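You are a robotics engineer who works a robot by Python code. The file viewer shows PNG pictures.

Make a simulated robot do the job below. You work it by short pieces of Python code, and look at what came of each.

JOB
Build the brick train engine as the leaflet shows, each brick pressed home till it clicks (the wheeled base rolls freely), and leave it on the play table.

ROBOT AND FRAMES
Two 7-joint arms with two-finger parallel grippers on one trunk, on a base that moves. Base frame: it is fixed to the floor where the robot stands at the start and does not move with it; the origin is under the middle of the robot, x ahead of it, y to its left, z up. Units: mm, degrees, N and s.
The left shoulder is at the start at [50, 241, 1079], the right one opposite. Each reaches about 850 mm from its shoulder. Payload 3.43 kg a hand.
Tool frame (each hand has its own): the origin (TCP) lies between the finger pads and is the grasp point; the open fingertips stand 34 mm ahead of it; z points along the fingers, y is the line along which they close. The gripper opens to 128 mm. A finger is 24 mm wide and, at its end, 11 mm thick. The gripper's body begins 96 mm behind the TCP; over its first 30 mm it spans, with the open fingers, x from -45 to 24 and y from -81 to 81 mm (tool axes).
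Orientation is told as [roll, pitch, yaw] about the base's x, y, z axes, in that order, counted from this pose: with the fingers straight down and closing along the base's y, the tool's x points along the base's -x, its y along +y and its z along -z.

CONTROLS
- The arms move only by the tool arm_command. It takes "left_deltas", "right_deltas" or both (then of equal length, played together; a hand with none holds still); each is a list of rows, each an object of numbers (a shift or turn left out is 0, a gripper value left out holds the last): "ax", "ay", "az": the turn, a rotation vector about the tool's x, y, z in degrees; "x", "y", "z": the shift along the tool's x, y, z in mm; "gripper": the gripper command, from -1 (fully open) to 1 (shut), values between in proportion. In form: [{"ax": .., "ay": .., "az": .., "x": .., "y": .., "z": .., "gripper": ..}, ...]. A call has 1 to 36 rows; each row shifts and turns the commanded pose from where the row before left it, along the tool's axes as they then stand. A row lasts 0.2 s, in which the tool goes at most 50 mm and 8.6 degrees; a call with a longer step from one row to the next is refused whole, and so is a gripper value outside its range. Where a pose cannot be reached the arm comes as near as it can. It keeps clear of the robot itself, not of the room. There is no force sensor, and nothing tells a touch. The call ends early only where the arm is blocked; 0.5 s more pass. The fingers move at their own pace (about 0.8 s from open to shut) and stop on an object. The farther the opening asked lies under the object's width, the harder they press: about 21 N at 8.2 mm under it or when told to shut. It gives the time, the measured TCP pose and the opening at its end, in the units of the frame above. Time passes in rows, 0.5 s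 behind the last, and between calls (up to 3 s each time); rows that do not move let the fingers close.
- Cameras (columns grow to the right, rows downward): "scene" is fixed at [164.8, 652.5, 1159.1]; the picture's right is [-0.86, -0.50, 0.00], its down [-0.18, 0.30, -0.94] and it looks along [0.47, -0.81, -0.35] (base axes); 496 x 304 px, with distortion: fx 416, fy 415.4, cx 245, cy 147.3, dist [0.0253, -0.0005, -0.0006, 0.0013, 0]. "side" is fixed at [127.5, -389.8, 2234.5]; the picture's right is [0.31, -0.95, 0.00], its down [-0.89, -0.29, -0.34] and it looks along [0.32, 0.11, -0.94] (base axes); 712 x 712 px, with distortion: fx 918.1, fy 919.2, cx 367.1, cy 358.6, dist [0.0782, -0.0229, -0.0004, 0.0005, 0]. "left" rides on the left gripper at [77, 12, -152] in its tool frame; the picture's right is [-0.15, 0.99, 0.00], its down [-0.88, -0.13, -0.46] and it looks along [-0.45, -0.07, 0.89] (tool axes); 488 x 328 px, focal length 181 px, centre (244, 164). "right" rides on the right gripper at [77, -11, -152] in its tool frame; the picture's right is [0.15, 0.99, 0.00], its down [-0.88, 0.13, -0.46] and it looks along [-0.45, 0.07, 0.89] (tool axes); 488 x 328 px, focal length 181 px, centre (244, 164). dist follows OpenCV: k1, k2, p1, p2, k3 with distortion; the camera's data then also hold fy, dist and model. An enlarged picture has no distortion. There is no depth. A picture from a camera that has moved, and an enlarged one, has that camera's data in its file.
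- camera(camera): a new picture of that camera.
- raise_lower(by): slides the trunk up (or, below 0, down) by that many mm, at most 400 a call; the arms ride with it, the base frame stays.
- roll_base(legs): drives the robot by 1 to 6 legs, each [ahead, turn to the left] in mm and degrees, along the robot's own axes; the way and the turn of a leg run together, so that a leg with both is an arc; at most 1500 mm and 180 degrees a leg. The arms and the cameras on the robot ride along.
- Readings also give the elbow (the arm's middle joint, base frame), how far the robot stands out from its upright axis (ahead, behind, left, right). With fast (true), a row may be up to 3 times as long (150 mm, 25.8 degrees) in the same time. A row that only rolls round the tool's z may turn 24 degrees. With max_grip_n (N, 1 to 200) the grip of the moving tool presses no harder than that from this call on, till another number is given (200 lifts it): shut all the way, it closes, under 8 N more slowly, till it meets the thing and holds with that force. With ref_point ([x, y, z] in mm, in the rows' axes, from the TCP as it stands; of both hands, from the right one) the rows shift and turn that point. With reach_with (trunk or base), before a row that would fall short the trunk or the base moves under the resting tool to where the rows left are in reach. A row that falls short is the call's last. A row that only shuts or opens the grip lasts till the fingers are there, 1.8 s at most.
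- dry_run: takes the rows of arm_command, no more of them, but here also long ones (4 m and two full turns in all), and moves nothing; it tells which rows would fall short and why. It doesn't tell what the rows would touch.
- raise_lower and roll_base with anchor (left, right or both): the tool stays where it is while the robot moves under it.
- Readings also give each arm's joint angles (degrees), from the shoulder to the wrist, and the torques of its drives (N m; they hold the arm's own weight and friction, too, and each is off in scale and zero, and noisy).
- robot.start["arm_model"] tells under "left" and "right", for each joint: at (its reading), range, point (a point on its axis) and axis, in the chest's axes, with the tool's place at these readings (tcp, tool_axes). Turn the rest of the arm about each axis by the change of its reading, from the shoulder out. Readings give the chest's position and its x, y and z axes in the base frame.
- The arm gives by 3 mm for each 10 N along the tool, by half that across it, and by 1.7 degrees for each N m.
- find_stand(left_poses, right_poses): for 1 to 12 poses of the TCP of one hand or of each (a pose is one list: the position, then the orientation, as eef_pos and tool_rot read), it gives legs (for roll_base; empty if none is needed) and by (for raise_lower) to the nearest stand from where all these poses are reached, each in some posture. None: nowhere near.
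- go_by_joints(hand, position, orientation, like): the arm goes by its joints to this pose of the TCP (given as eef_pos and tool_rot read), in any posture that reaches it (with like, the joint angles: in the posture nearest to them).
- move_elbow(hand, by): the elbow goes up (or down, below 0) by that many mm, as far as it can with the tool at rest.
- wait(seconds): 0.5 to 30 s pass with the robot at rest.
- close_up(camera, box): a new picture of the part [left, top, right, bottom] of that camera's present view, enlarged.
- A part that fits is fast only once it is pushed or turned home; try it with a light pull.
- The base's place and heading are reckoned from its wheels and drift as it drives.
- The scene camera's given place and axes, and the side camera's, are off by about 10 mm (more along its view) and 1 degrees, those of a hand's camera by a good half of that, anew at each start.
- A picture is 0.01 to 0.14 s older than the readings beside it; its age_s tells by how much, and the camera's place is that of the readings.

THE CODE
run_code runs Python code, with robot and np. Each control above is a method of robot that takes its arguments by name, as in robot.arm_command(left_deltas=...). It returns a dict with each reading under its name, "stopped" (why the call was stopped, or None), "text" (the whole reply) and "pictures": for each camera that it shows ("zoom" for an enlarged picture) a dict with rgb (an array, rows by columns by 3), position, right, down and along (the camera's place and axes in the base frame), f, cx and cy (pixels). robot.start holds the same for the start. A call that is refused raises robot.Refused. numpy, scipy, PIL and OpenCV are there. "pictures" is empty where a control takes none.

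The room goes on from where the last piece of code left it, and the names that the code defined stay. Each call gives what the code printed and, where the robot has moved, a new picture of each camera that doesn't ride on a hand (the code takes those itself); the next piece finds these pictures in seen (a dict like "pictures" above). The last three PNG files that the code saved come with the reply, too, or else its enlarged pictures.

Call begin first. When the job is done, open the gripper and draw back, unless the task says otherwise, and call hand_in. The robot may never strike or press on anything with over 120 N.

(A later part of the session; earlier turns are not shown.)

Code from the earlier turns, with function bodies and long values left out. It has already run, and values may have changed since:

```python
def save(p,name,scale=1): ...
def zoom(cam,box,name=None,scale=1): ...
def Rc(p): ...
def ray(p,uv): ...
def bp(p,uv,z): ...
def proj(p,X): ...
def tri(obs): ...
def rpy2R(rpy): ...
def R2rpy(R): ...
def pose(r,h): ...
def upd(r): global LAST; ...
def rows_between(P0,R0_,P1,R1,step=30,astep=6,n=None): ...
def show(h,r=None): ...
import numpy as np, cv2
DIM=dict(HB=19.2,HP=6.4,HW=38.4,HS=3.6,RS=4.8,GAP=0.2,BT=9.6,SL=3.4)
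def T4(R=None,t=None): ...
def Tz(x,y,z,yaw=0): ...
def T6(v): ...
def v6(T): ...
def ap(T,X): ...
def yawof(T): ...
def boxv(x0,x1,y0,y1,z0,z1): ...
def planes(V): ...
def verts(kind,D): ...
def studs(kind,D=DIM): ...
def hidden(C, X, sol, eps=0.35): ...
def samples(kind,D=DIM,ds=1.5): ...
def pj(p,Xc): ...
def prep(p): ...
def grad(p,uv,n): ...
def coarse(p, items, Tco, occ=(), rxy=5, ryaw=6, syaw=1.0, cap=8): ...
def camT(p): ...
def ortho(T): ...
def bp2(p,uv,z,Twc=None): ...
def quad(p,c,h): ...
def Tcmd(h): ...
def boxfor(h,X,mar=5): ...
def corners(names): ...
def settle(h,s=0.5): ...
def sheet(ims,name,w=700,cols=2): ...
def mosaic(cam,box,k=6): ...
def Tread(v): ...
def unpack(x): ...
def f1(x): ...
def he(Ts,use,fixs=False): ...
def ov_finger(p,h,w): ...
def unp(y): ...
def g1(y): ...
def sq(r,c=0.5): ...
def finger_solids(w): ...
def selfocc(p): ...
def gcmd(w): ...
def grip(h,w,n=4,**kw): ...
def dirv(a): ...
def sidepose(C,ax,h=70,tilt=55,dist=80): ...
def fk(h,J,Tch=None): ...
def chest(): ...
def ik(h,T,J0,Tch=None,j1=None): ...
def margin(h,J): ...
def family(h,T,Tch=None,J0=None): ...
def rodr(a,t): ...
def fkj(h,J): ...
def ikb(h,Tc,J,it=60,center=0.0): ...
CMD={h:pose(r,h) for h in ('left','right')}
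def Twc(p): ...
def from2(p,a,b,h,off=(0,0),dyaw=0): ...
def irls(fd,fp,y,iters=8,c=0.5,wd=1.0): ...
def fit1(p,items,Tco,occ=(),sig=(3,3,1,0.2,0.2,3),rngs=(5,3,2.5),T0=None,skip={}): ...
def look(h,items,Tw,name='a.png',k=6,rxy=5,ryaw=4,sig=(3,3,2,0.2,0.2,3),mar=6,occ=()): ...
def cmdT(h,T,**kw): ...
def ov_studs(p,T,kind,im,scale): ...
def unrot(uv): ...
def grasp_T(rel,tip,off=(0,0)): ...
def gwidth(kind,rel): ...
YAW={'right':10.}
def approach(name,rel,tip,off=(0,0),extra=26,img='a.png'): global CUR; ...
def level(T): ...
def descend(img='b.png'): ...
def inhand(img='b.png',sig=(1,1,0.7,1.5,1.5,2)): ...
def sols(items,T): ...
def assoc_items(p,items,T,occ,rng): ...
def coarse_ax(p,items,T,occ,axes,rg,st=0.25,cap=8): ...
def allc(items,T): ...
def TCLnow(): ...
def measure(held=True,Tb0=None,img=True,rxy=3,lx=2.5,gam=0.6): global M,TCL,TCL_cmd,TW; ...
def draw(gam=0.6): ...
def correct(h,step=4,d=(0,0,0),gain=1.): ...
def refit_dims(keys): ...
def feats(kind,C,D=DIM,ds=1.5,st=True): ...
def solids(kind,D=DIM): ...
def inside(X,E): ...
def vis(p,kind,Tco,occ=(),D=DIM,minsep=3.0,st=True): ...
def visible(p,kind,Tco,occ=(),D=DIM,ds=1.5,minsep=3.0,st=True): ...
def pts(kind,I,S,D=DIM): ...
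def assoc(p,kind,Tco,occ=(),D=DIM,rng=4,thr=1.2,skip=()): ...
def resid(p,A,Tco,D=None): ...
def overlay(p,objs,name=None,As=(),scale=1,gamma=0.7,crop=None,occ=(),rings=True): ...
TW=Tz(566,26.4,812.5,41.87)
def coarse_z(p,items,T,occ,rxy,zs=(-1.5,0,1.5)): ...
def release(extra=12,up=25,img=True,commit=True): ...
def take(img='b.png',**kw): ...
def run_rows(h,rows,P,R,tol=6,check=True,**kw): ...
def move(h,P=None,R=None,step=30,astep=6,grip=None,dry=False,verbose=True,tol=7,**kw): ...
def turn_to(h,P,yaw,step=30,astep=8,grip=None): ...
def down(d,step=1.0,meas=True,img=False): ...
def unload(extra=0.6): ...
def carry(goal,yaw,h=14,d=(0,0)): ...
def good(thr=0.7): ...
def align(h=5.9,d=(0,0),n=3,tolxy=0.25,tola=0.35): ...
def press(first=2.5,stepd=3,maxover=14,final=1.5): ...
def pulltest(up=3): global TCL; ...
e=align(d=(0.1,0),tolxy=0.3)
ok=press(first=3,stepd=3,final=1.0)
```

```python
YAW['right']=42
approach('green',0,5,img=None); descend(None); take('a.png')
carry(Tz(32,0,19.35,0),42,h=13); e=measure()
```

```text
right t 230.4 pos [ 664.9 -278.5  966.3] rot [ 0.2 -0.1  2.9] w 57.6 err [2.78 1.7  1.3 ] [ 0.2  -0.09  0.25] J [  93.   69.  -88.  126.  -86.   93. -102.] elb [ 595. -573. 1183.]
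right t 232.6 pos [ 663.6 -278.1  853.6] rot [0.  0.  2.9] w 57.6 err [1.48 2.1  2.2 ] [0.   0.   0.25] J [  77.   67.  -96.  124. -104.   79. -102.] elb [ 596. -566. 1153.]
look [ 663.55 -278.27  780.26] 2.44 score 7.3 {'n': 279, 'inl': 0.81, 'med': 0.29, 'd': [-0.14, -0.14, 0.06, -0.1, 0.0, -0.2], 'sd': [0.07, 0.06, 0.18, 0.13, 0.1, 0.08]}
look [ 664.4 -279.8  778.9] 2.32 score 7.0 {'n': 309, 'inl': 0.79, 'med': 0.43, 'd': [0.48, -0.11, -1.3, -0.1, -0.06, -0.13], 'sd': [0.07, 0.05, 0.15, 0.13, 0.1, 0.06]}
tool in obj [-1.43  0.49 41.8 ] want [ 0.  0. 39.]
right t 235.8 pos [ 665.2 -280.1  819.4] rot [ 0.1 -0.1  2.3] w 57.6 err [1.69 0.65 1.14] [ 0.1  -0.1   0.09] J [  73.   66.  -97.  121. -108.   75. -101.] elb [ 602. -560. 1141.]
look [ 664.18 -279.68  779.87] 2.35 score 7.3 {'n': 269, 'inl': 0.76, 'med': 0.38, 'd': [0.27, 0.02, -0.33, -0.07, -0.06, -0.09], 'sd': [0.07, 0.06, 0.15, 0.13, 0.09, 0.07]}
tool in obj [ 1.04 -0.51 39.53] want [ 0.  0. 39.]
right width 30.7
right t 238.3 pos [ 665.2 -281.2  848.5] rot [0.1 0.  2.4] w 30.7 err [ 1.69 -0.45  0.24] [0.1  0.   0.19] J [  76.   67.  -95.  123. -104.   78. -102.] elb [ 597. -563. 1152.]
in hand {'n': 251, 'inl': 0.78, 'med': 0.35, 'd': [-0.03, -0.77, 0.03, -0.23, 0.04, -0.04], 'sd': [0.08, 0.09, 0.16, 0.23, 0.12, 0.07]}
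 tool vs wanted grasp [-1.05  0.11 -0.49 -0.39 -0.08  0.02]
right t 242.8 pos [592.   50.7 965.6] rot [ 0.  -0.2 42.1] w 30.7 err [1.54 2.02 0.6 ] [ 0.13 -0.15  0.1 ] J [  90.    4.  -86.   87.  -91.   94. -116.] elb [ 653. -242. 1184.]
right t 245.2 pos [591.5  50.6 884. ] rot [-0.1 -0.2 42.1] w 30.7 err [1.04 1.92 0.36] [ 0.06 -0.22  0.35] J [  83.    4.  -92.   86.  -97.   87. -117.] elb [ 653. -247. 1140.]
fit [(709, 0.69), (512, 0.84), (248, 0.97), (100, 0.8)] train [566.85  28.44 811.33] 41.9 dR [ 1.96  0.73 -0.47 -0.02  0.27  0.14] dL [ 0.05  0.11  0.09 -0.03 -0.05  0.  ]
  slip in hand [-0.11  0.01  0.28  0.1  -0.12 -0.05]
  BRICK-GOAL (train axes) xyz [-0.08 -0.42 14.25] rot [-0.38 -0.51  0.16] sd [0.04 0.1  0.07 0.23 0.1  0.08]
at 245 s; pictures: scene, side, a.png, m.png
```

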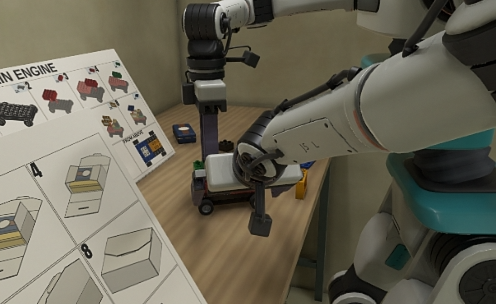

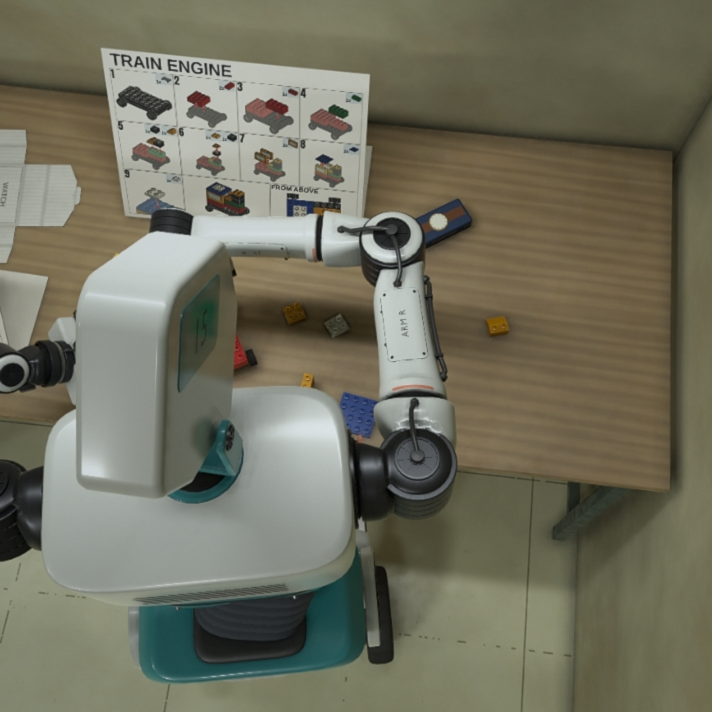

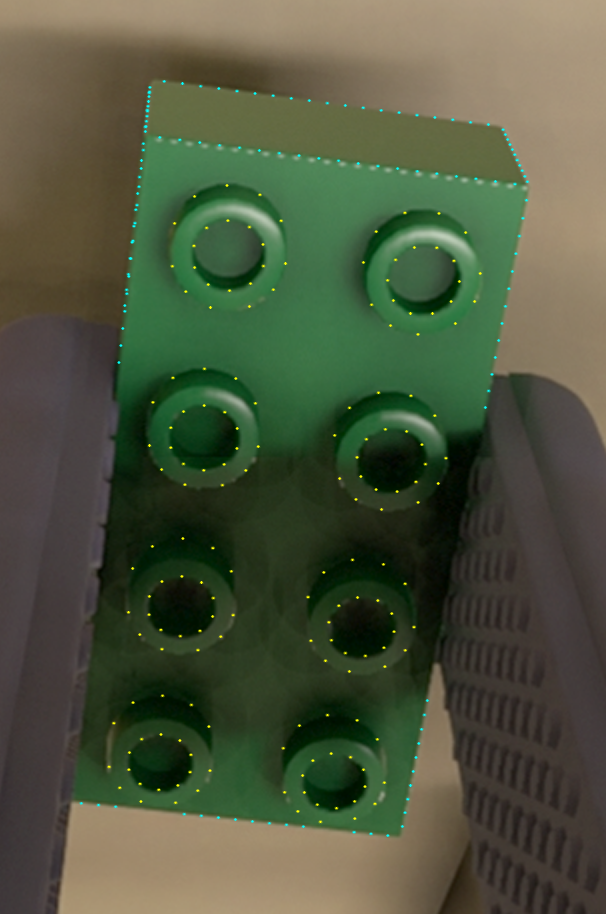

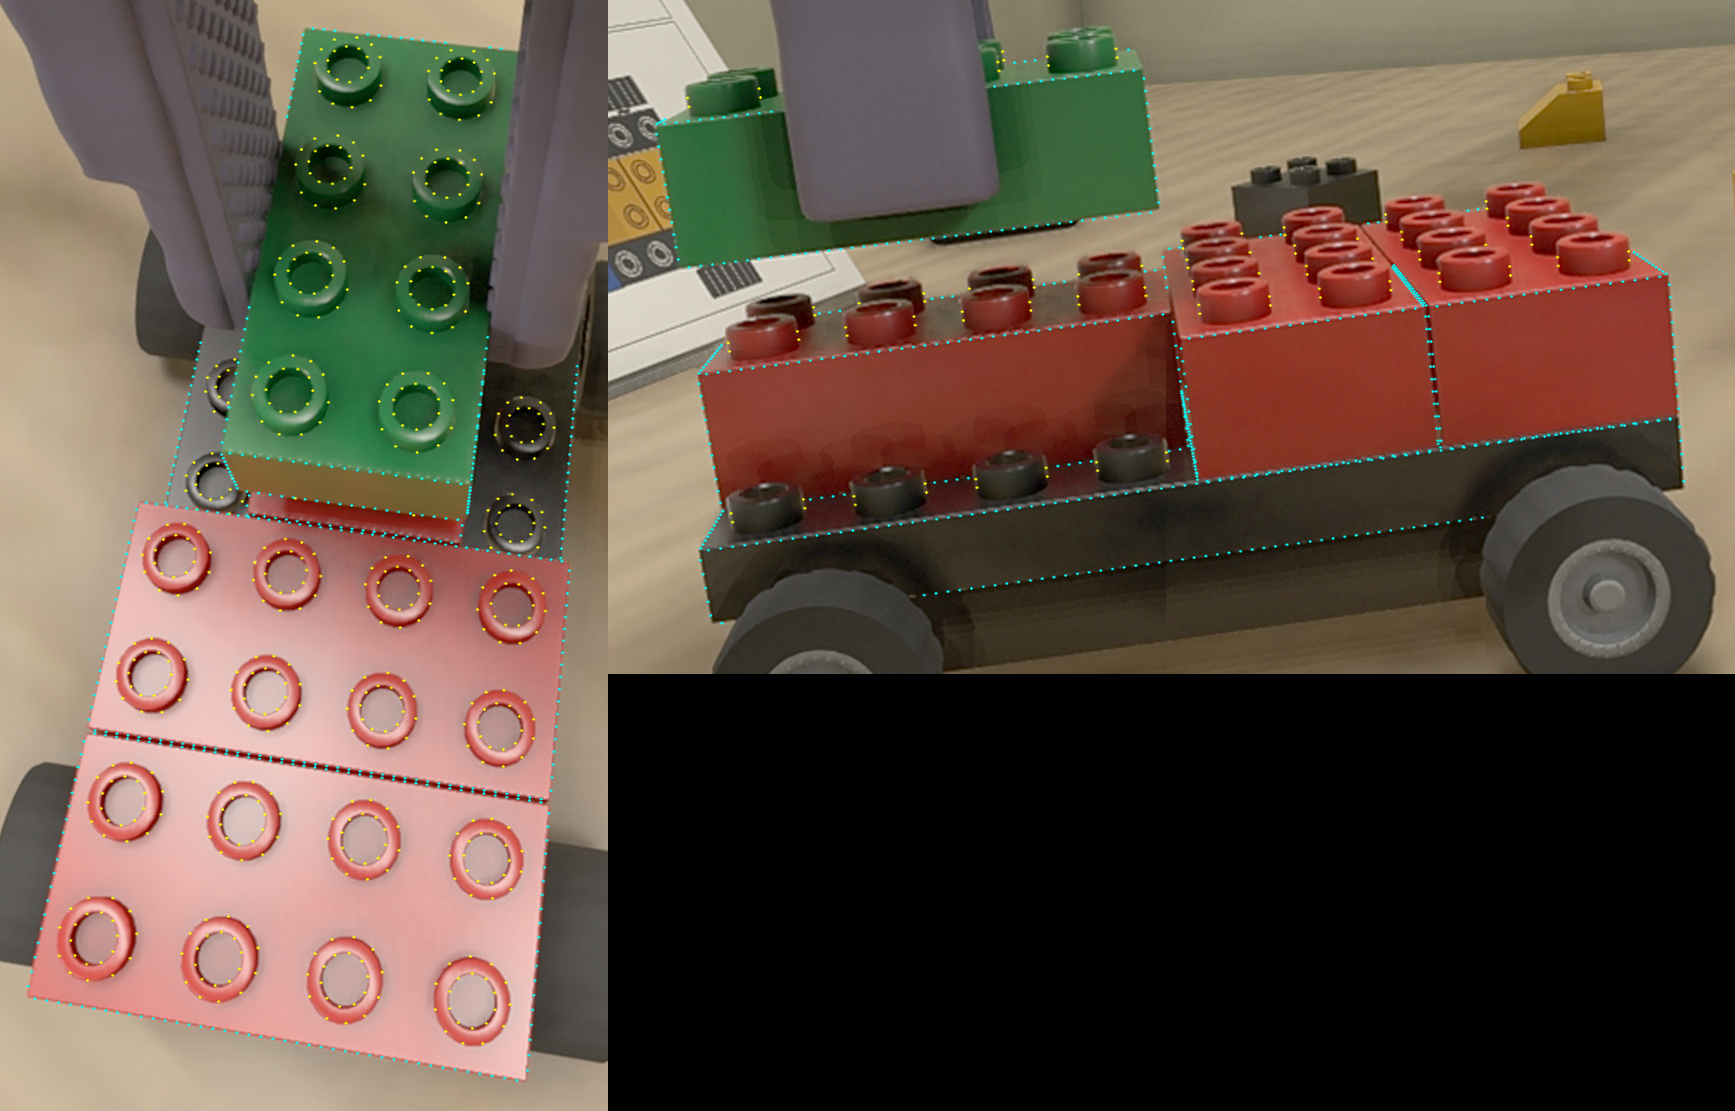

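```python
e=align(h=6.2,tolxy=0.3,n=4)
if max(abs(e[:2]))<0.4 and abs(e[5])<0.5:
    ok=press(first=3,stepd=3,final=1.0)
    if ok: pulltest(); release()
```

```text
right t 246.7 pos [590.9  49.6 876. ] rot [ 0.   0.4 41.6] w 30.7 err [0.28 0.55 0.42] [-0.21 -0.33  0.02] J [  82.    4.  -93.   85.  -98.   86. -117.] elb [ 654. -245. 1137.]
fit [(701, 0.7), (492, 0.84), (250, 0.93), (114, 0.82)] train [566.11  27.47 811.65] 41.82 dR [-1.2  -0.22 -0.15  0.06  0.04 -0.08] dL [-0.02 -0.11 -0.03 -0.    0.01 -0.03]
  slip in hand [ 0.04 -0.02 -0.15 -0.13  0.03  0.01]
  BRICK-GOAL (train axes) xyz [-0.22 -0.4   5.66] rot [-0.49  0.35 -0.25] sd [0.04 0.09 0.06 0.21 0.08 0.07]
right t 248.1 pos [592.1  49.3 876.9] rot [ 0.7  0.1 42. ] w 30.7 err [1.53 0.21 0.77] [-0.08 -0.16  0.17] J [  82.    5.  -92.   86.  -98.   86. -118.] elb [ 649. -248. 1135.]
fit [(700, 0.69), (502, 0.83), (247, 0.95), (110, 0.75)] train [566.64  27.12 812.23] 41.75 dR [ 0.16 -0.61  0.43 -0.11  0.1  -0.08] dL [-0.    0.03  0.01  0.01 -0.    0.03]
  slip in hand [-0.1  -0.07  0.23 -0.07  0.08  0.01]
  BRICK-GOAL (train axes) xyz [ 0.39 -0.44  6.24] rot [0.31 0.06 0.24] sd [0.04 0.09 0.06 0.21 0.08 0.07]
right t 249.4 pos [591.3  50.4 876.3] rot [ 0.4  0.3 41.6] w 30.6 err [1.49 1.12 0.21] [-0.25  0.05  0.01] J [  82.    4.  -93.   85.  -98.   86. -117.] elb [ 650. -243. 1135.]
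fit [(703, 0.67), (502, 0.82), (248, 0.95), (113, 0.8)] train [566.15  27.42 811.83] 41.86 dR [-0.17  0.55  0.03  0.01  0.16  0.12] dL [-0.01  0.01  0.02 -0.02 -0.   -0.  ]
  slip in hand [-0.01 -0.06  0.05 -0.13 -0.02  0.02]
  BRICK-GOAL (train axes) xyz [0.53 0.1  6.12] rot [-0.23  0.19 -0.27] sd [0.04 0.09 0.06 0.21 0.08 0.07]
right t 250.6 pos [591.7  51.1 874.6] rot [ 0.7 -0.3 42.1] w 30.6 err [ 2.2   2.45 -1.57] [ 0.07 -0.21  0.25] J [  82.    5.  -93.   86.  -98.   86. -117.] elb [ 649. -245. 1133.]
fit [(702, 0.7), (500, 0.82), (247, 0.95), (113, 0.81)] train [566.72  28.53 810.23] 41.88 dR [ 1.17  0.44 -1.57 -0.03  0.14  0.01] dL [ 0.03  0.    0.01 -0.   -0.01  0.03]
  slip in hand [-0.02 -0.01  0.03 -0.02  0.02 -0.02]
  BRICK-GOAL (train axes) xyz [0.51 0.08 6.04] rot [ 0.08 -0.37  0.2 ] sd [0.04 0.09 0.06 0.21 0.08 0.07]
at 251 s; pictures: scene, side, m.png
```

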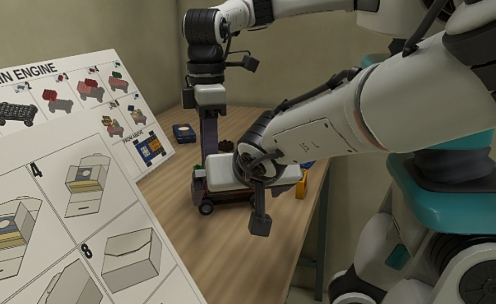

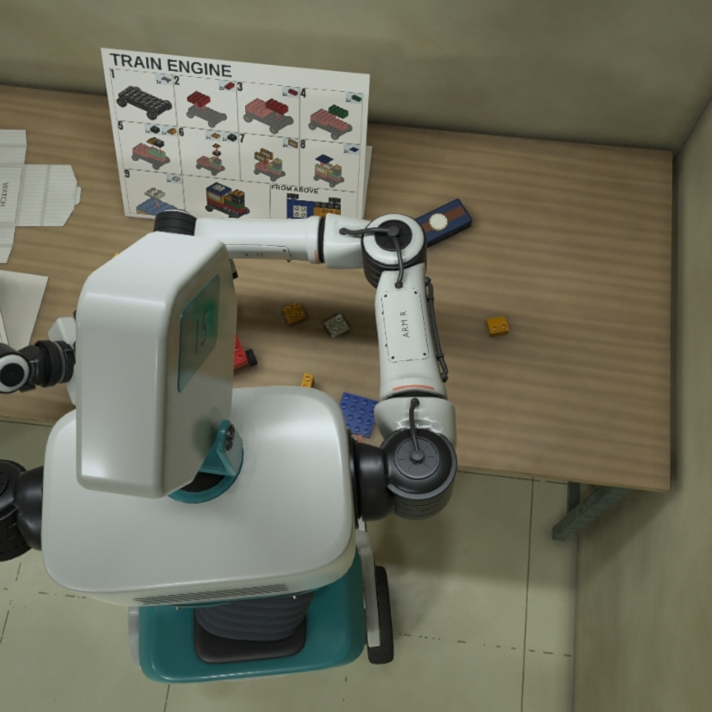

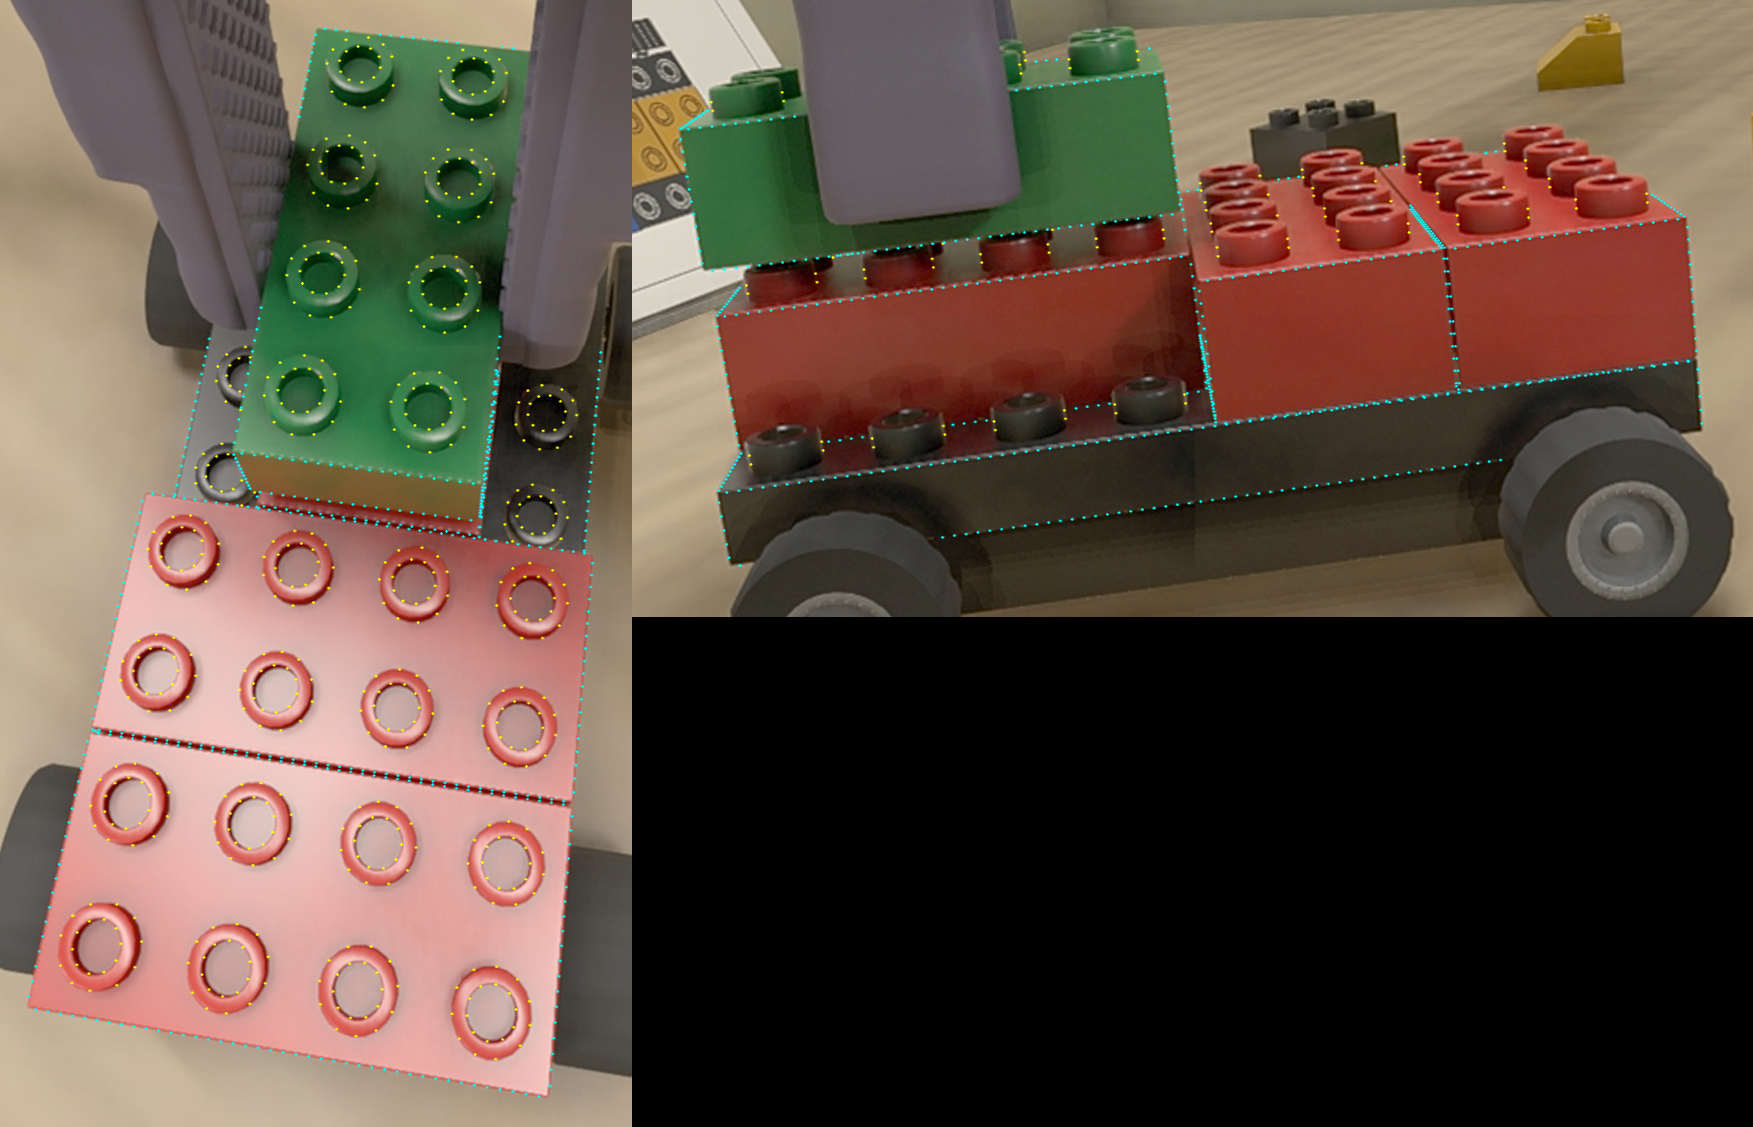

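```python
def shift(h,d=(0,0),step=2):
    e=M['e']; v=TW[:3,:3]@np.array([d[0]-e[0],d[1]-e[1],h-e[2]])
    move('right',CMD['right'][0]+v,step=step,verbose=False); settle('right',0.7); show('right')
def align(h=5.9,d=(0,0),n=4,tolxy=0.3,tola=0.45):
    e=M['e']
    for i in range(n):
        if max(abs(e[:2]-d))<tolxy and abs(e[5])<tola and max(abs(e[3:5]))<0.7 and abs(e[2]-h)<1: break
        if abs(e[5])>=tola or max(abs(e[3:5]))>=0.7: correct(h,step=3,d=(d[0],d[1],0))
        else: shift(h,d)
        e=measure(img=False)
    draw(); return e
def finish(e,**kw):
    if max(abs(e[:2]))<0.45 and abs(e[5])<0.6:
        if press(first=max(1,e[2]-3),**kw): pulltest(); release()
    else: print('NOT ALIGNED')
e=align(h=5.5); finish(e,stepd=3,final=1.0)
```

```text
right t 251.6 pos [590.   48.9 876.3] rot [ 0.7 -0.3 42.1] w 30.6 err [0.83 0.65 0.67] [ 0.07 -0.21  0.25] J [  82.    5.  -93.   86.  -98.   86. -117.] elb [ 649. -245. 1133.]
fit [(696, 0.7), (495, 0.83), (248, 0.94), (112, 0.76)] train [565.98  27.02 811.57] 41.84 dR [-1.56 -0.63 -0.23  0.05 -0.   -0.04] dL [-0.02 -0.03 -0.02  0.02  0.02 -0.05]
  slip in hand [ 0.14  0.01 -0.28 -0.06 -0.11  0.  ]
  BRICK-GOAL (train axes) xyz [-0.46  0.27  6.04] rot [-0.06 -0.34  0.24] sd [0.04 0.09 0.07 0.22 0.09 0.07]
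right t 252.8 pos [591.1  49.9 876.4] rot [ 0.7 -0.3 42.1] w 30.6 err [1.41 1.55 1.31] [ 0.07 -0.21  0.25] J [  82.    5.  -93.   86.  -98.   85. -117.] elb [ 649. -245. 1133.]
fit [(694, 0.72), (490, 0.82), (245, 0.91), (112, 0.82)] train [567.08  28.04 812.68] 41.84 dR [1.5  0.02 0.88 0.07 0.02 0.  ] dL [-0.    0.03  0.01  0.    0.    0.  ]
  slip in hand [-0.03  0.04 -0.02  0.11  0.04 -0.01]
  BRICK-GOAL (train axes) xyz [-0.5   0.31  5.01] rot [ 0.02 -0.32  0.23] sd [0.04 0.1  0.07 0.26 0.09 0.07]
right t 253.9 pos [591.9  49.1 875.4] rot [ 0.7 -0.3 42.1] w 30.6 err [ 1.62  0.64 -0.18] [ 0.07 -0.21  0.25] J [  82.    5.  -93.   86.  -98.   86. -117.] elb [ 653. -248. 1134.]
fit [(706, 0.7), (503, 0.82), (247, 0.93), (111, 0.82)] train [566.35  27.47 811.15] 41.88 dR [-0.92  0.06 -0.65 -0.04  0.16  0.03] dL [ 0.02 -0.04  0.   -0.03 -0.02  0.06]
  slip in hand [-0.09  0.02  0.22  0.12  0.09  0.  ]
  BRICK-GOAL (train axes) xyz [ 0.32 -0.93  5.85] rot [ 0.26 -0.37  0.19] sd [0.04 0.1  0.07 0.22 0.09 0.07]
right t 255.0 pos [589.4  49.4 874.9] rot [ 0.7 -0.3 42.1] w 30.6 err [-0.02  0.46 -0.33] [ 0.07 -0.21  0.25] J [  82.    5.  -93.   86.  -98.   85. -117.] elb [ 652. -247. 1135.]
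fit [(693, 0.7), (491, 0.83), (248, 0.9), (112, 0.79)] train [565.3   27.36 811.66] 41.87 dR [-0.85  0.62 -0.14 -0.05  0.18 -0.01] dL [-0.02  0.01 -0.01  0.02  0.02 -0.06]
  slip in hand [-0.04 -0.04  0.01 -0.08  0.02  0.01]
  BRICK-GOAL (train axes) xyz [-0.53  0.3   4.85] rot [ 0.19 -0.36  0.22] sd [0.04 0.1  0.07 0.24 0.09 0.08]
NOT ALIGNED
at 255 s; pictures: scene, side, m.png
```

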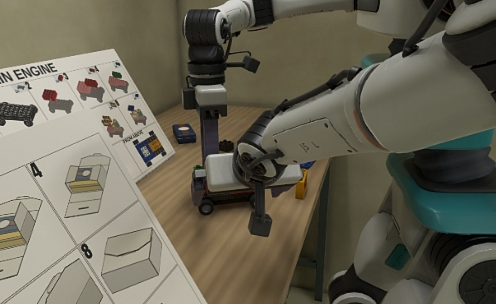

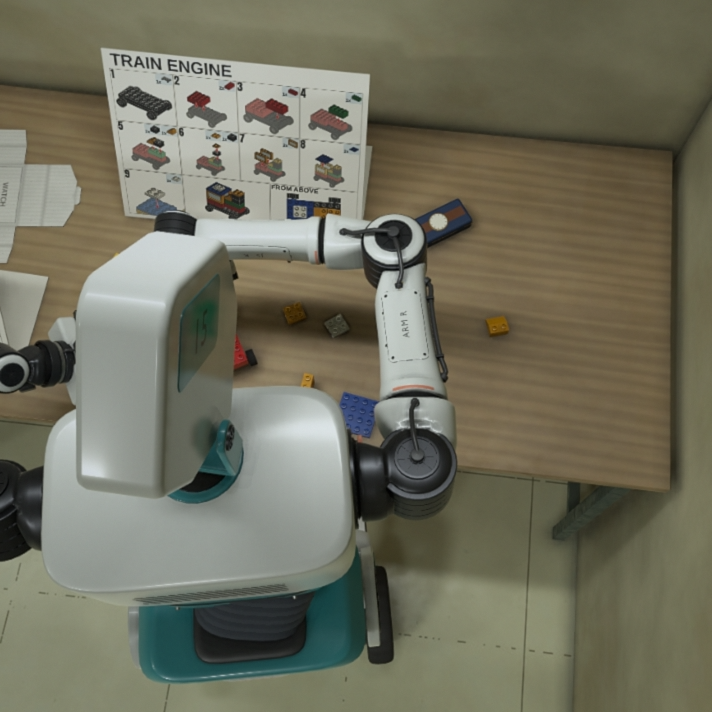

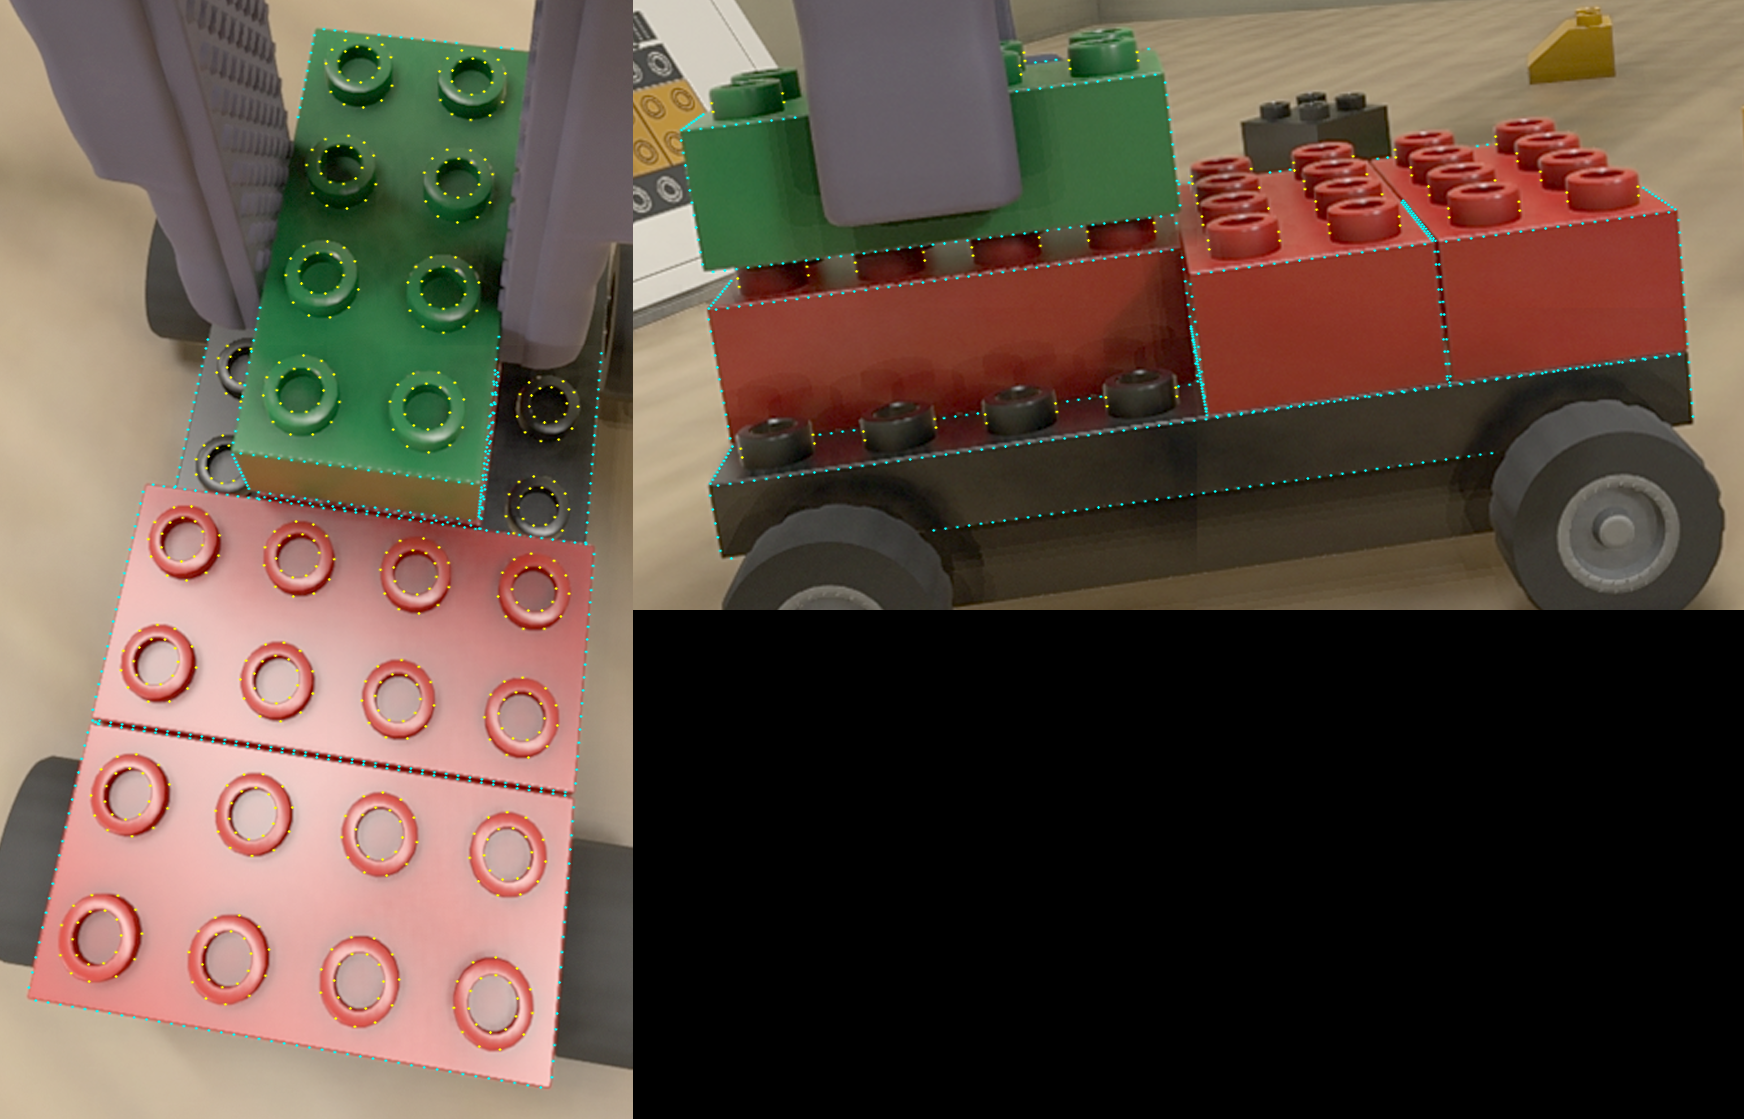

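```python
def shift(h,d=(0,0),step=2,gain=None):
    e=M['e']; v=np.array([d[0]-e[0],d[1]-e[1],h-e[2]])
    v[:2]=np.where(abs(v[:2])<0.8,0.4*v[:2],v[:2]-0.45*np.sign(v[:2]))
    move('right',CMD['right'][0]+TW[:3,:3]@v,step=step,verbose=False); settle('right',0.7); show('right')
shift(4.0); e=measure(img=False)
if max(abs(e[:2]))<0.55:
    if press(first=2.5,stepd=3,final=1.0): pulltest(); release()
else: draw()
```

```text
right t 256.2 pos [590.3  49.6 873. ] rot [ 0.6 -0.3 42.2] w 30.6 err [ 0.64  0.61 -1.38] [-0.   -0.27  0.35] J [  82.    5.  -93.   86.  -98.   85. -117.] elb [ 650. -246. 1132.]
fit [(696, 0.67), (495, 0.82), (248, 0.92), (114, 0.81)] train [565.55  27.49 810.66] 42.36 dR [ 0.27 -0.07 -1.14 -0.06  0.15  0.49] dL [-0.3   1.01  0.02  0.01  0.01  0.43]
  slip in hand [ 0.03  0.02  0.04  0.08 -0.08 -0.01]
  BRICK-GOAL (train axes) xyz [ 0.05 -0.41  3.98] rot [ 0.17 -0.41 -0.19] sd [0.04 0.09 0.07 0.22 0.08 0.07]
right t 257.3 pos [590.4  49.8 872.7] rot [ 0.6 -0.3 42.2] w 30.6 err [0.74 0.81 0.82] [-0.   -0.27  0.35] J [  82.    5.  -93.   86.  -98.   85. -117.] elb [ 650. -246. 1132.]
  tq [12.53, -1.59, 4.87, 1.02, 0.05, -0.13, -0.05]
fit [(696, 0.68), (490, 0.81), (245, 0.93), (114, 0.84)] train [565.66  27.68 810.77] 42.37 dR [ 0.2   0.07 -1.03 -0.07  0.16  0.01] dL [ 0.4   0.11  0.01 -0.01 -0.    0.04]
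  slip in hand [-0.05  0.    0.08  0.03  0.07 -0.01]
  BRICK-GOAL (train axes) xyz [ 0.   -0.4   3.66] rot [ 0.2  -0.36 -0.2 ] sd [0.04 0.09 0.06 0.22 0.09 0.07]
right t 258.7 pos [590.5  49.9 872.5] rot [ 0.7 -0.4 42.2] w 30.6 err [0.84 0.91 3.62] [ 0.14 -0.28  0.35] J [  82.    5.  -93.   86.  -98.   85. -117.] elb [ 650. -246. 1132.]
  tq [10.75, -1.34, 3.67, 0.72, 0.12, -0.24, -0.02]
fit [(696, 0.69), (487, 0.8), (247, 0.94), (114, 0.82)] train [565.75  27.89 810.76] 42.36 dR [ 0.22  0.1  -1.04 -0.01  0.14 -0.  ] dL [ 0.43  0.04 -0.1  -0.01  0.01  0.06]
  slip in hand [-0.03 -0.01  0.01 -0.04  0.05 -0.  ]
  BRICK-GOAL (train axes) xyz [-0.02 -0.41  3.46] rot [ 0.2  -0.38 -0.2 ] sd [0.04 0.09 0.07 0.23 0.09 0.08]
right t 260.1 pos [589.8  49.8 874. ] rot [ 0.8 -0.4 42.2] w 30.6 err [0.14 0.81 8.12] [ 0.21 -0.21  0.35] J [  82.    5.  -93.   86.  -98.   85. -117.] elb [ 653. -249. 1135.]
  tq [8.88, -0.47, 1.47, 0.58, 0.04, -0.12, -0.01]
fit [(691, 0.68), (486, 0.8), (246, 0.93), (114, 0.77)] train [565.05  27.95 812.29] 42.36 dR [-0.48  0.52  0.49  0.05  0.16 -0.01] dL [-0.43 -0.06 -0.13  0.03  0.02 -0.02]
  slip in hand [ 0.13  0.06 -0.25  0.07 -0.1  -0.  ]
  BRICK-GOAL (train axes) xyz [-0.01 -0.37  3.19] rot [ 0.32 -0.5  -0.2 ] sd [0.04 0.1  0.07 0.24 0.09 0.07]
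right t 261.7 pos [590.1  51.4 871.6] rot [ 0.7 -0.7 42.1] w 30.6 err [0.44 2.41 8.72] [ 0.34 -0.5   0.25] J [  81.    5.  -93.   86.  -99.   85. -117.] elb [ 651. -245. 1132.]
  tq [7.55, -1.44, 1.39, 0.84, 0.35, -0.49, 0.01]
fit [(700, 0.67), (474, 0.78), (247, 0.86), (114, 0.83)] train [565.61  29.63 811.55] 42.29 dR [ 1.55  0.86 -0.25  0.13  0.06 -0.07] dL [ 0.44  0.09 -0.16 -0.01  0.01  0.04]
  slip in hand [-0.01  0.02 -0.09  0.06  0.07  0.02]
  BRICK-GOAL (train axes) xyz [-0.03 -0.23  1.38] rot [ 0.19 -0.64 -0.21] sd [0.04 0.09 0.07 0.23 0.09 0.08]
right t 263.1 pos [590.3  51.  871.6] rot [ 0.4 -0.4 42.2] w 30.6 err [ 0.64  2.01 11.72] [-0.08 -0.48  0.34] J [  81.    4.  -93.   86.  -99.   85. -117.] elb [ 651. -245. 1132.]
  tq [4.98, -2.03, -0.33, 0.7, 0.3, -0.75, -0.07]
fit [(695, 0.7), (470, 0.8), (248, 0.92), (111, 0.83)] train [565.92  28.92 812.55] 42.34 dR [-0.25 -0.74  0.75  0.07 -0.1   0.05] dL [ 0.76  0.01 -0.07  0.02 -0.01  0.02]
  slip in hand [ 0.02  0.04 -0.08  0.03  0.06  0.04]
  BRICK-GOAL (train axes) xyz [-0.02 -0.14  0.22] rot [-0.01 -0.12 -0.13] sd [0.04 0.08 0.06 0.19 0.09 0.07]
right t 264.1 pos [590.8  51.4 871.4] rot [ 0.4 -0.4 42.2] w 30.6 err [ 1.14  2.41 12.52] [-0.08 -0.48  0.34] J [  81.    4.  -93.   85.  -98.   85. -117.] elb [ 651. -245. 1132.]
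  tq [4.71, -1.56, -0.79, 0.79, 0.28, -0.72, 0.0]
HOME
right t 266.0 pos [589.7  49.7 870.2] rot [ 0.8 -0.4 42.2] w 30.6 err [ 0.04  0.71 -0.6 ] [ 0.21 -0.21  0.35] J [  81.    5.  -93.   86.  -98.   85. -117.] elb [ 650. -247. 1134.]
fit [(708, 0.69), (468, 0.78), (249, 0.92), (115, 0.85)] train [564.99  27.65 811.62] 42.34 dR [-1.54 -0.31 -0.18  0.08  0.04 -0.  ] dL [-1.9  -0.36  0.28  0.1  -0.05 -0.02]
  slip in hand [-0.11 -0.04  0.27  0.01  0.14  0.01]
  BRICK-GOAL (train axes) xyz [ 0.04 -0.15  0.09] rot [ 0.39 -0.12 -0.11] sd [0.04 0.08 0.06 0.19 0.08 0.07]
right t 267.3 pos [590.8  48.8 873.2] rot [ 0.7 -0.4 42.2] w 30.6 err [ 1.14 -0.19 -0.6 ] [ 0.14 -0.28  0.35] J [  82.    5.  -93.   86.  -98.   85. -117.] elb [ 650. -247. 1130.]
  tq [14.24, -1.55, 6.49, 1.16, 0.04, 0.05, -0.06]
fit [(695, 0.68), (438, 0.84), (250, 0.9), (114, 0.83)] train [566.23  26.9  814.02] 42.33 dR [ 0.41 -1.39  2.22  0.18 -0.05 -0.  ] dL [ 0.19  0.09  2.79  0.15  0.11 -0.05]
  slip in hand [ 0.13  0.02 -0.25 -0.05 -0.15 -0.03]
  BRICK-GOAL (train axes) xyz [-0.01 -0.18  0.38] rot [ 0.14 -0.18 -0.15] sd [0.04 0.09 0.06 0.2  0.08 0.07]
PULL: train rose 2.79 gap 0.38
right t 268.9 pos [588.9  48.  871.5] rot [ 0.8  0.  42.1] w 30.6 err [-0.76 -0.99  1.  ] [-0.05  0.08  0.25] J [  81.    5.  -93.   86.  -98.   85. -117.] elb [ 652. -247. 1131.]
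  tq [14.59, -0.96, 6.19, 1.22, 0.09, 0.0, -0.06]
right width 43.7
right t 271.7 pos [589.4  49.9 894.6] rot [ 0.8  0.  42.1] w 43.7 err [-0.26  0.91 -0.9 ] [-0.05  0.08  0.25] J [  84.    5.  -91.   87.  -96.   87. -116.] elb [ 652. -247. 1145.]
fit [(787, 0.76), (474, 0.77), (274, 0.92), (149, 0.89)] train [564.69  28.08 811.22] 42.28 dR [-0.35  1.91 -0.58 -0.07  0.03 -0.05] dL [-0.81  0.71  0.12 -0.07 -0.03  0.03]
  BRICK-GOAL (train axes) xyz [ 0.06 -0.23  0.2 ] rot [ 0.11 -0.14 -0.07] sd [0.04 0.08 0.06 0.17 0.08 0.08]
placed green 4
at 272 s; pictures: scene, side, m.png
```

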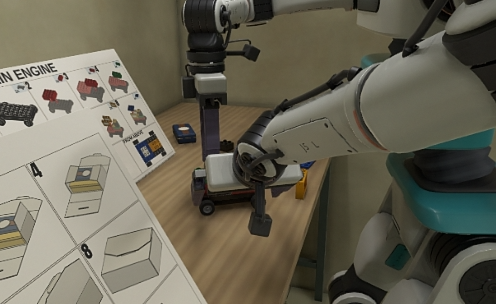

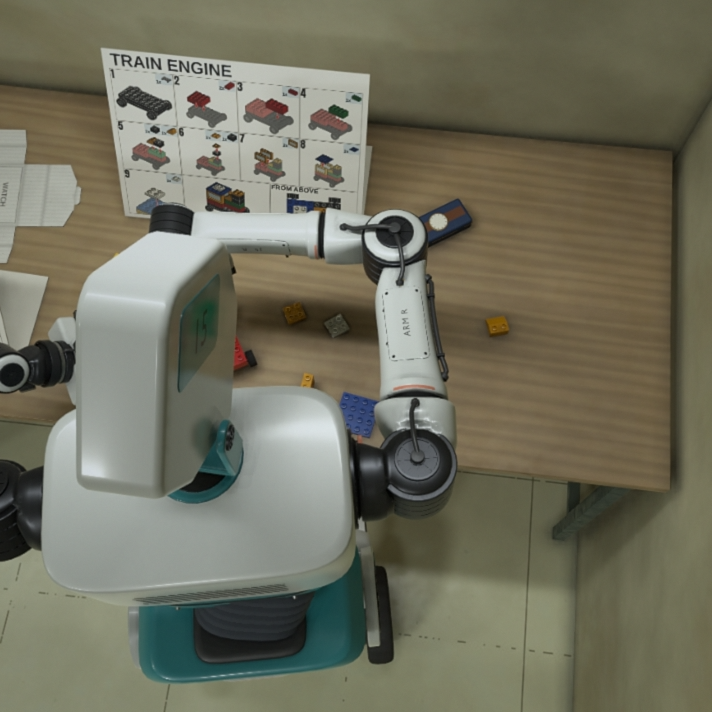

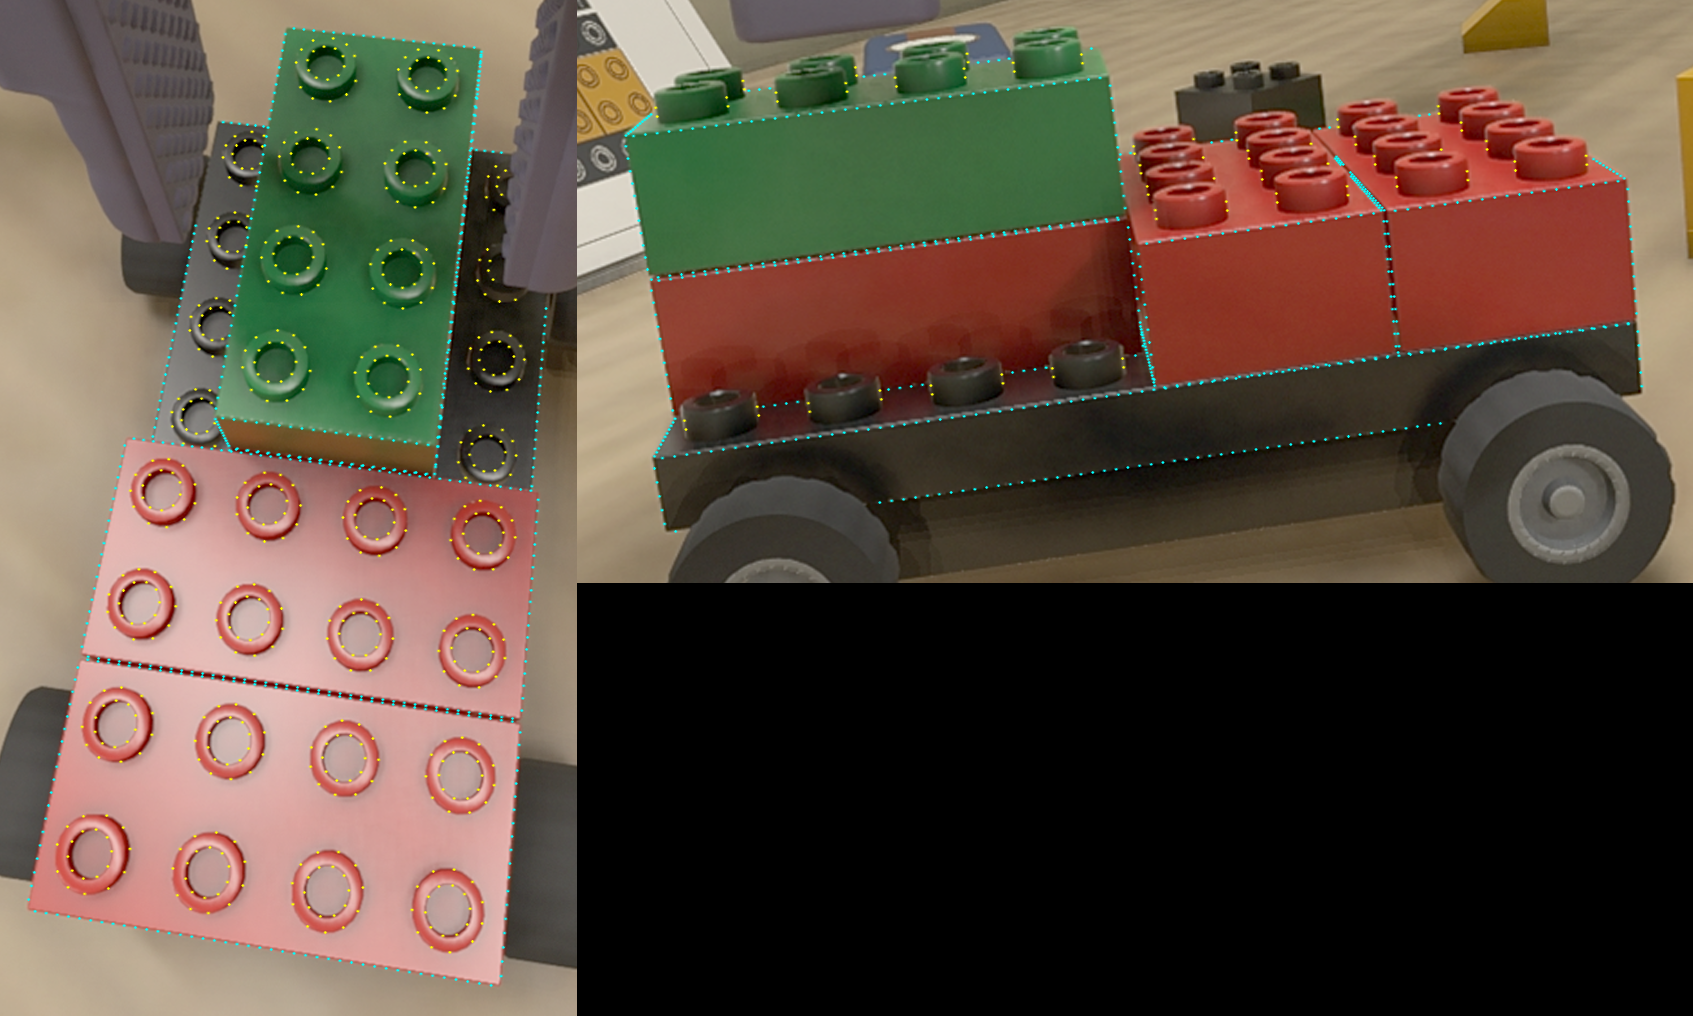

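```python
YAW['right']=42
approach('slope',0,3.5,img=None); descend('a.png'); take('b.png');
```

```text
right t 278.0 pos [ 742.6 -410.   964.4] rot [   0.     0.2 -149.7] w 57.5 err [ 1.77 -0.3  -0.6 ] [ 0.1  -0.17 -0.  ] J [ 84.  84. -80. 111. -89.  94.  19.] elb [ 532. -623. 1175.]
right t 280.3 pos [ 741.8 -410.6  851.5] rot [   0.     0.  -149.3] w 57.5 err [ 0.97 -0.9   0.1 ] [0.  0.  0.4] J [ 72.  82. -87. 108. -97.  76.  19.] elb [ 540. -621. 1160.]
look [ 741.57 -410.31  779.75] -150.73 score 7.2 {'n': 138, 'inl': 0.74, 'med': 0.32, 'd': [0.1, 0.3, -0.45, 0.03, 0.03, -0.04], 'sd': [0.12, 0.09, 0.39, 0.15, 0.14, 0.19]}
look [ 742.8  -409.32  779.68] -150.99 score 7.2 {'n': 138, 'inl': 0.64, 'med': 0.5, 'd': [0.25, 0.14, -0.52, 0.02, 0.06, -0.25], 'sd': [0.12, 0.08, 0.32, 0.15, 0.14, 0.19]}
tool in obj [-0.85 -1.62 42.52] want [ 0.   0.  37.5]
right t 283.5 pos [ 741.  -409.6  814.8] rot [  -0.1    0.  -151. ] w 57.5 err [ 0.37  1.64 -1.34] [0.09 0.05 0.11] J [  68.   81.  -89.  106. -100.   71.   21.] elb [ 548. -615. 1155.]
look [ 742.69 -409.32  779.58] -150.73 score 7.3 {'n': 152, 'inl': 0.66, 'med': 0.35, 'd': [0.34, 0.09, -0.62, 0.01, -0.02, 0.0], 'sd': [0.11, 0.06, 0.27, 0.15, 0.14, 0.18]}
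tool in obj [ 1.62 -0.58 35.22] want [ 0.   0.  37.5]
right width 30.9
right t 286.3 pos [ 740.6 -411.4  846.7] rot [  -0.1    0.  -151. ] w 30.9 err [-0.03 -0.16  0.56] [0.09 0.05 0.11] J [ 70.  82. -86. 108. -98.  76.  21.] elb [ 540. -620. 1163.]
in hand {'n': 102, 'inl': 0.72, 'med': 0.43, 'd': [-0.09, -0.76, -0.65, 0.12, 0.19, -0.67], 'sd': [0.12, 0.13, 0.33, 0.36, 0.26, 0.26]}
 tool vs wanted grasp [-1.59  0.28  1.62  0.23 -0.17 -0.4 ]
at 286 s; pictures: scene, side, a.png, b.png
```

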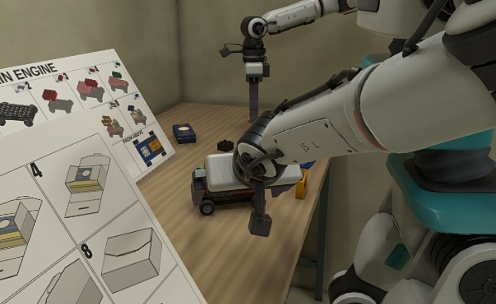

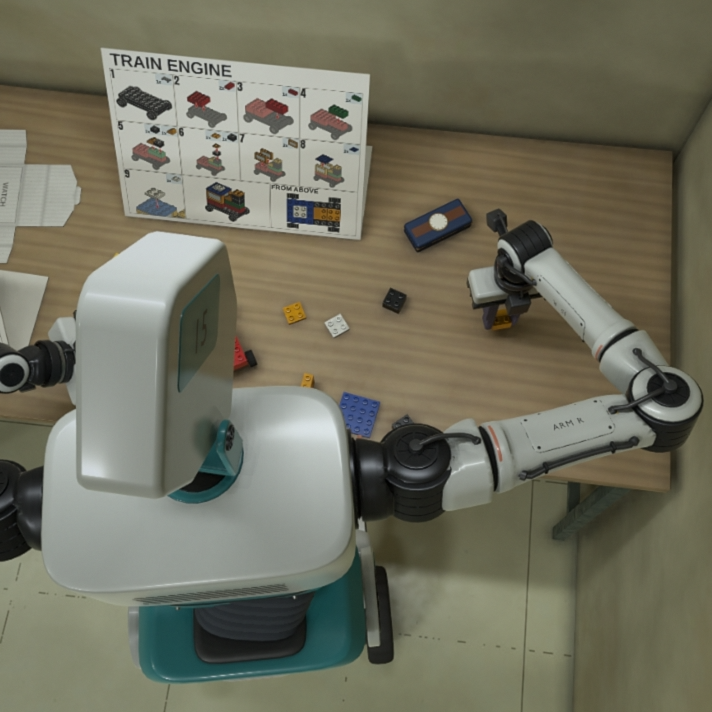

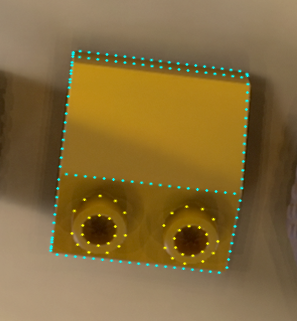

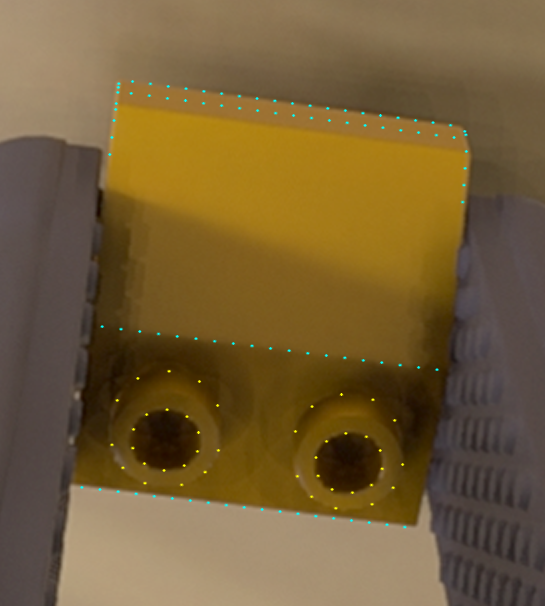

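```python
DIM['SL']=6.4
inhand('a.png',sig=(1,1,1,0.4,0.4,1))
YAW['right']=-151
carry(Tz(16,0,38.6,0),42,h=13); e=measure()
```

```text
in hand {'n': 120, 'inl': 0.9, 'med': 0.24, 'd': [0.33, 0.09, -1.06, 0.05, 0.5, 0.1], 'sd': [0.1, 0.11, 0.26, 0.35, 0.24, 0.21]}
 tool vs wanted grasp [-0.94  0.21  0.56  0.28 -0.67 -0.3 ]
right t 293.0 pos [578.7  38.2 967.1] rot [ 0.2  0.1 42.2] w 30.9 err [ 1.62 -1.44  2.1 ] [0.08 0.21 0.2 ] J [  86.    5.  -82.   91.  -94.   98. -114.] elb [ 653. -246. 1164.]
right t 295.2 pos [576.6  39.2 901.6] rot [ 0.2  0.1 42.5] w 30.9 err [-0.48 -0.44  1.26] [ 0.08  0.21 -0.08] J [  80.    6.  -87.   91. -100.   92. -114.] elb [ 652. -249. 1129.]
fit [(802, 0.78), (623, 0.76), (120, 0.68), (26, 0.62)] train [564.34  27.11 811.22] 42.18 dR [-0.91 -0.48 -0.58  0.28 -0.13 -0.1 ] dL [ 0.05  0.08  0.18 -0.06 -0.18 -0.01]
  slip in hand [-0.52 -0.09  1.09  0.37  0.48  0.29]
  BRICK-GOAL (train axes) xyz [-0.62  0.99 15.9 ] rot [0.56 1.38 0.3 ] sd [0.08 0.16 0.14 0.5  0.31 0.28]
at 295 s; pictures: scene, side, a.png, m.png
```

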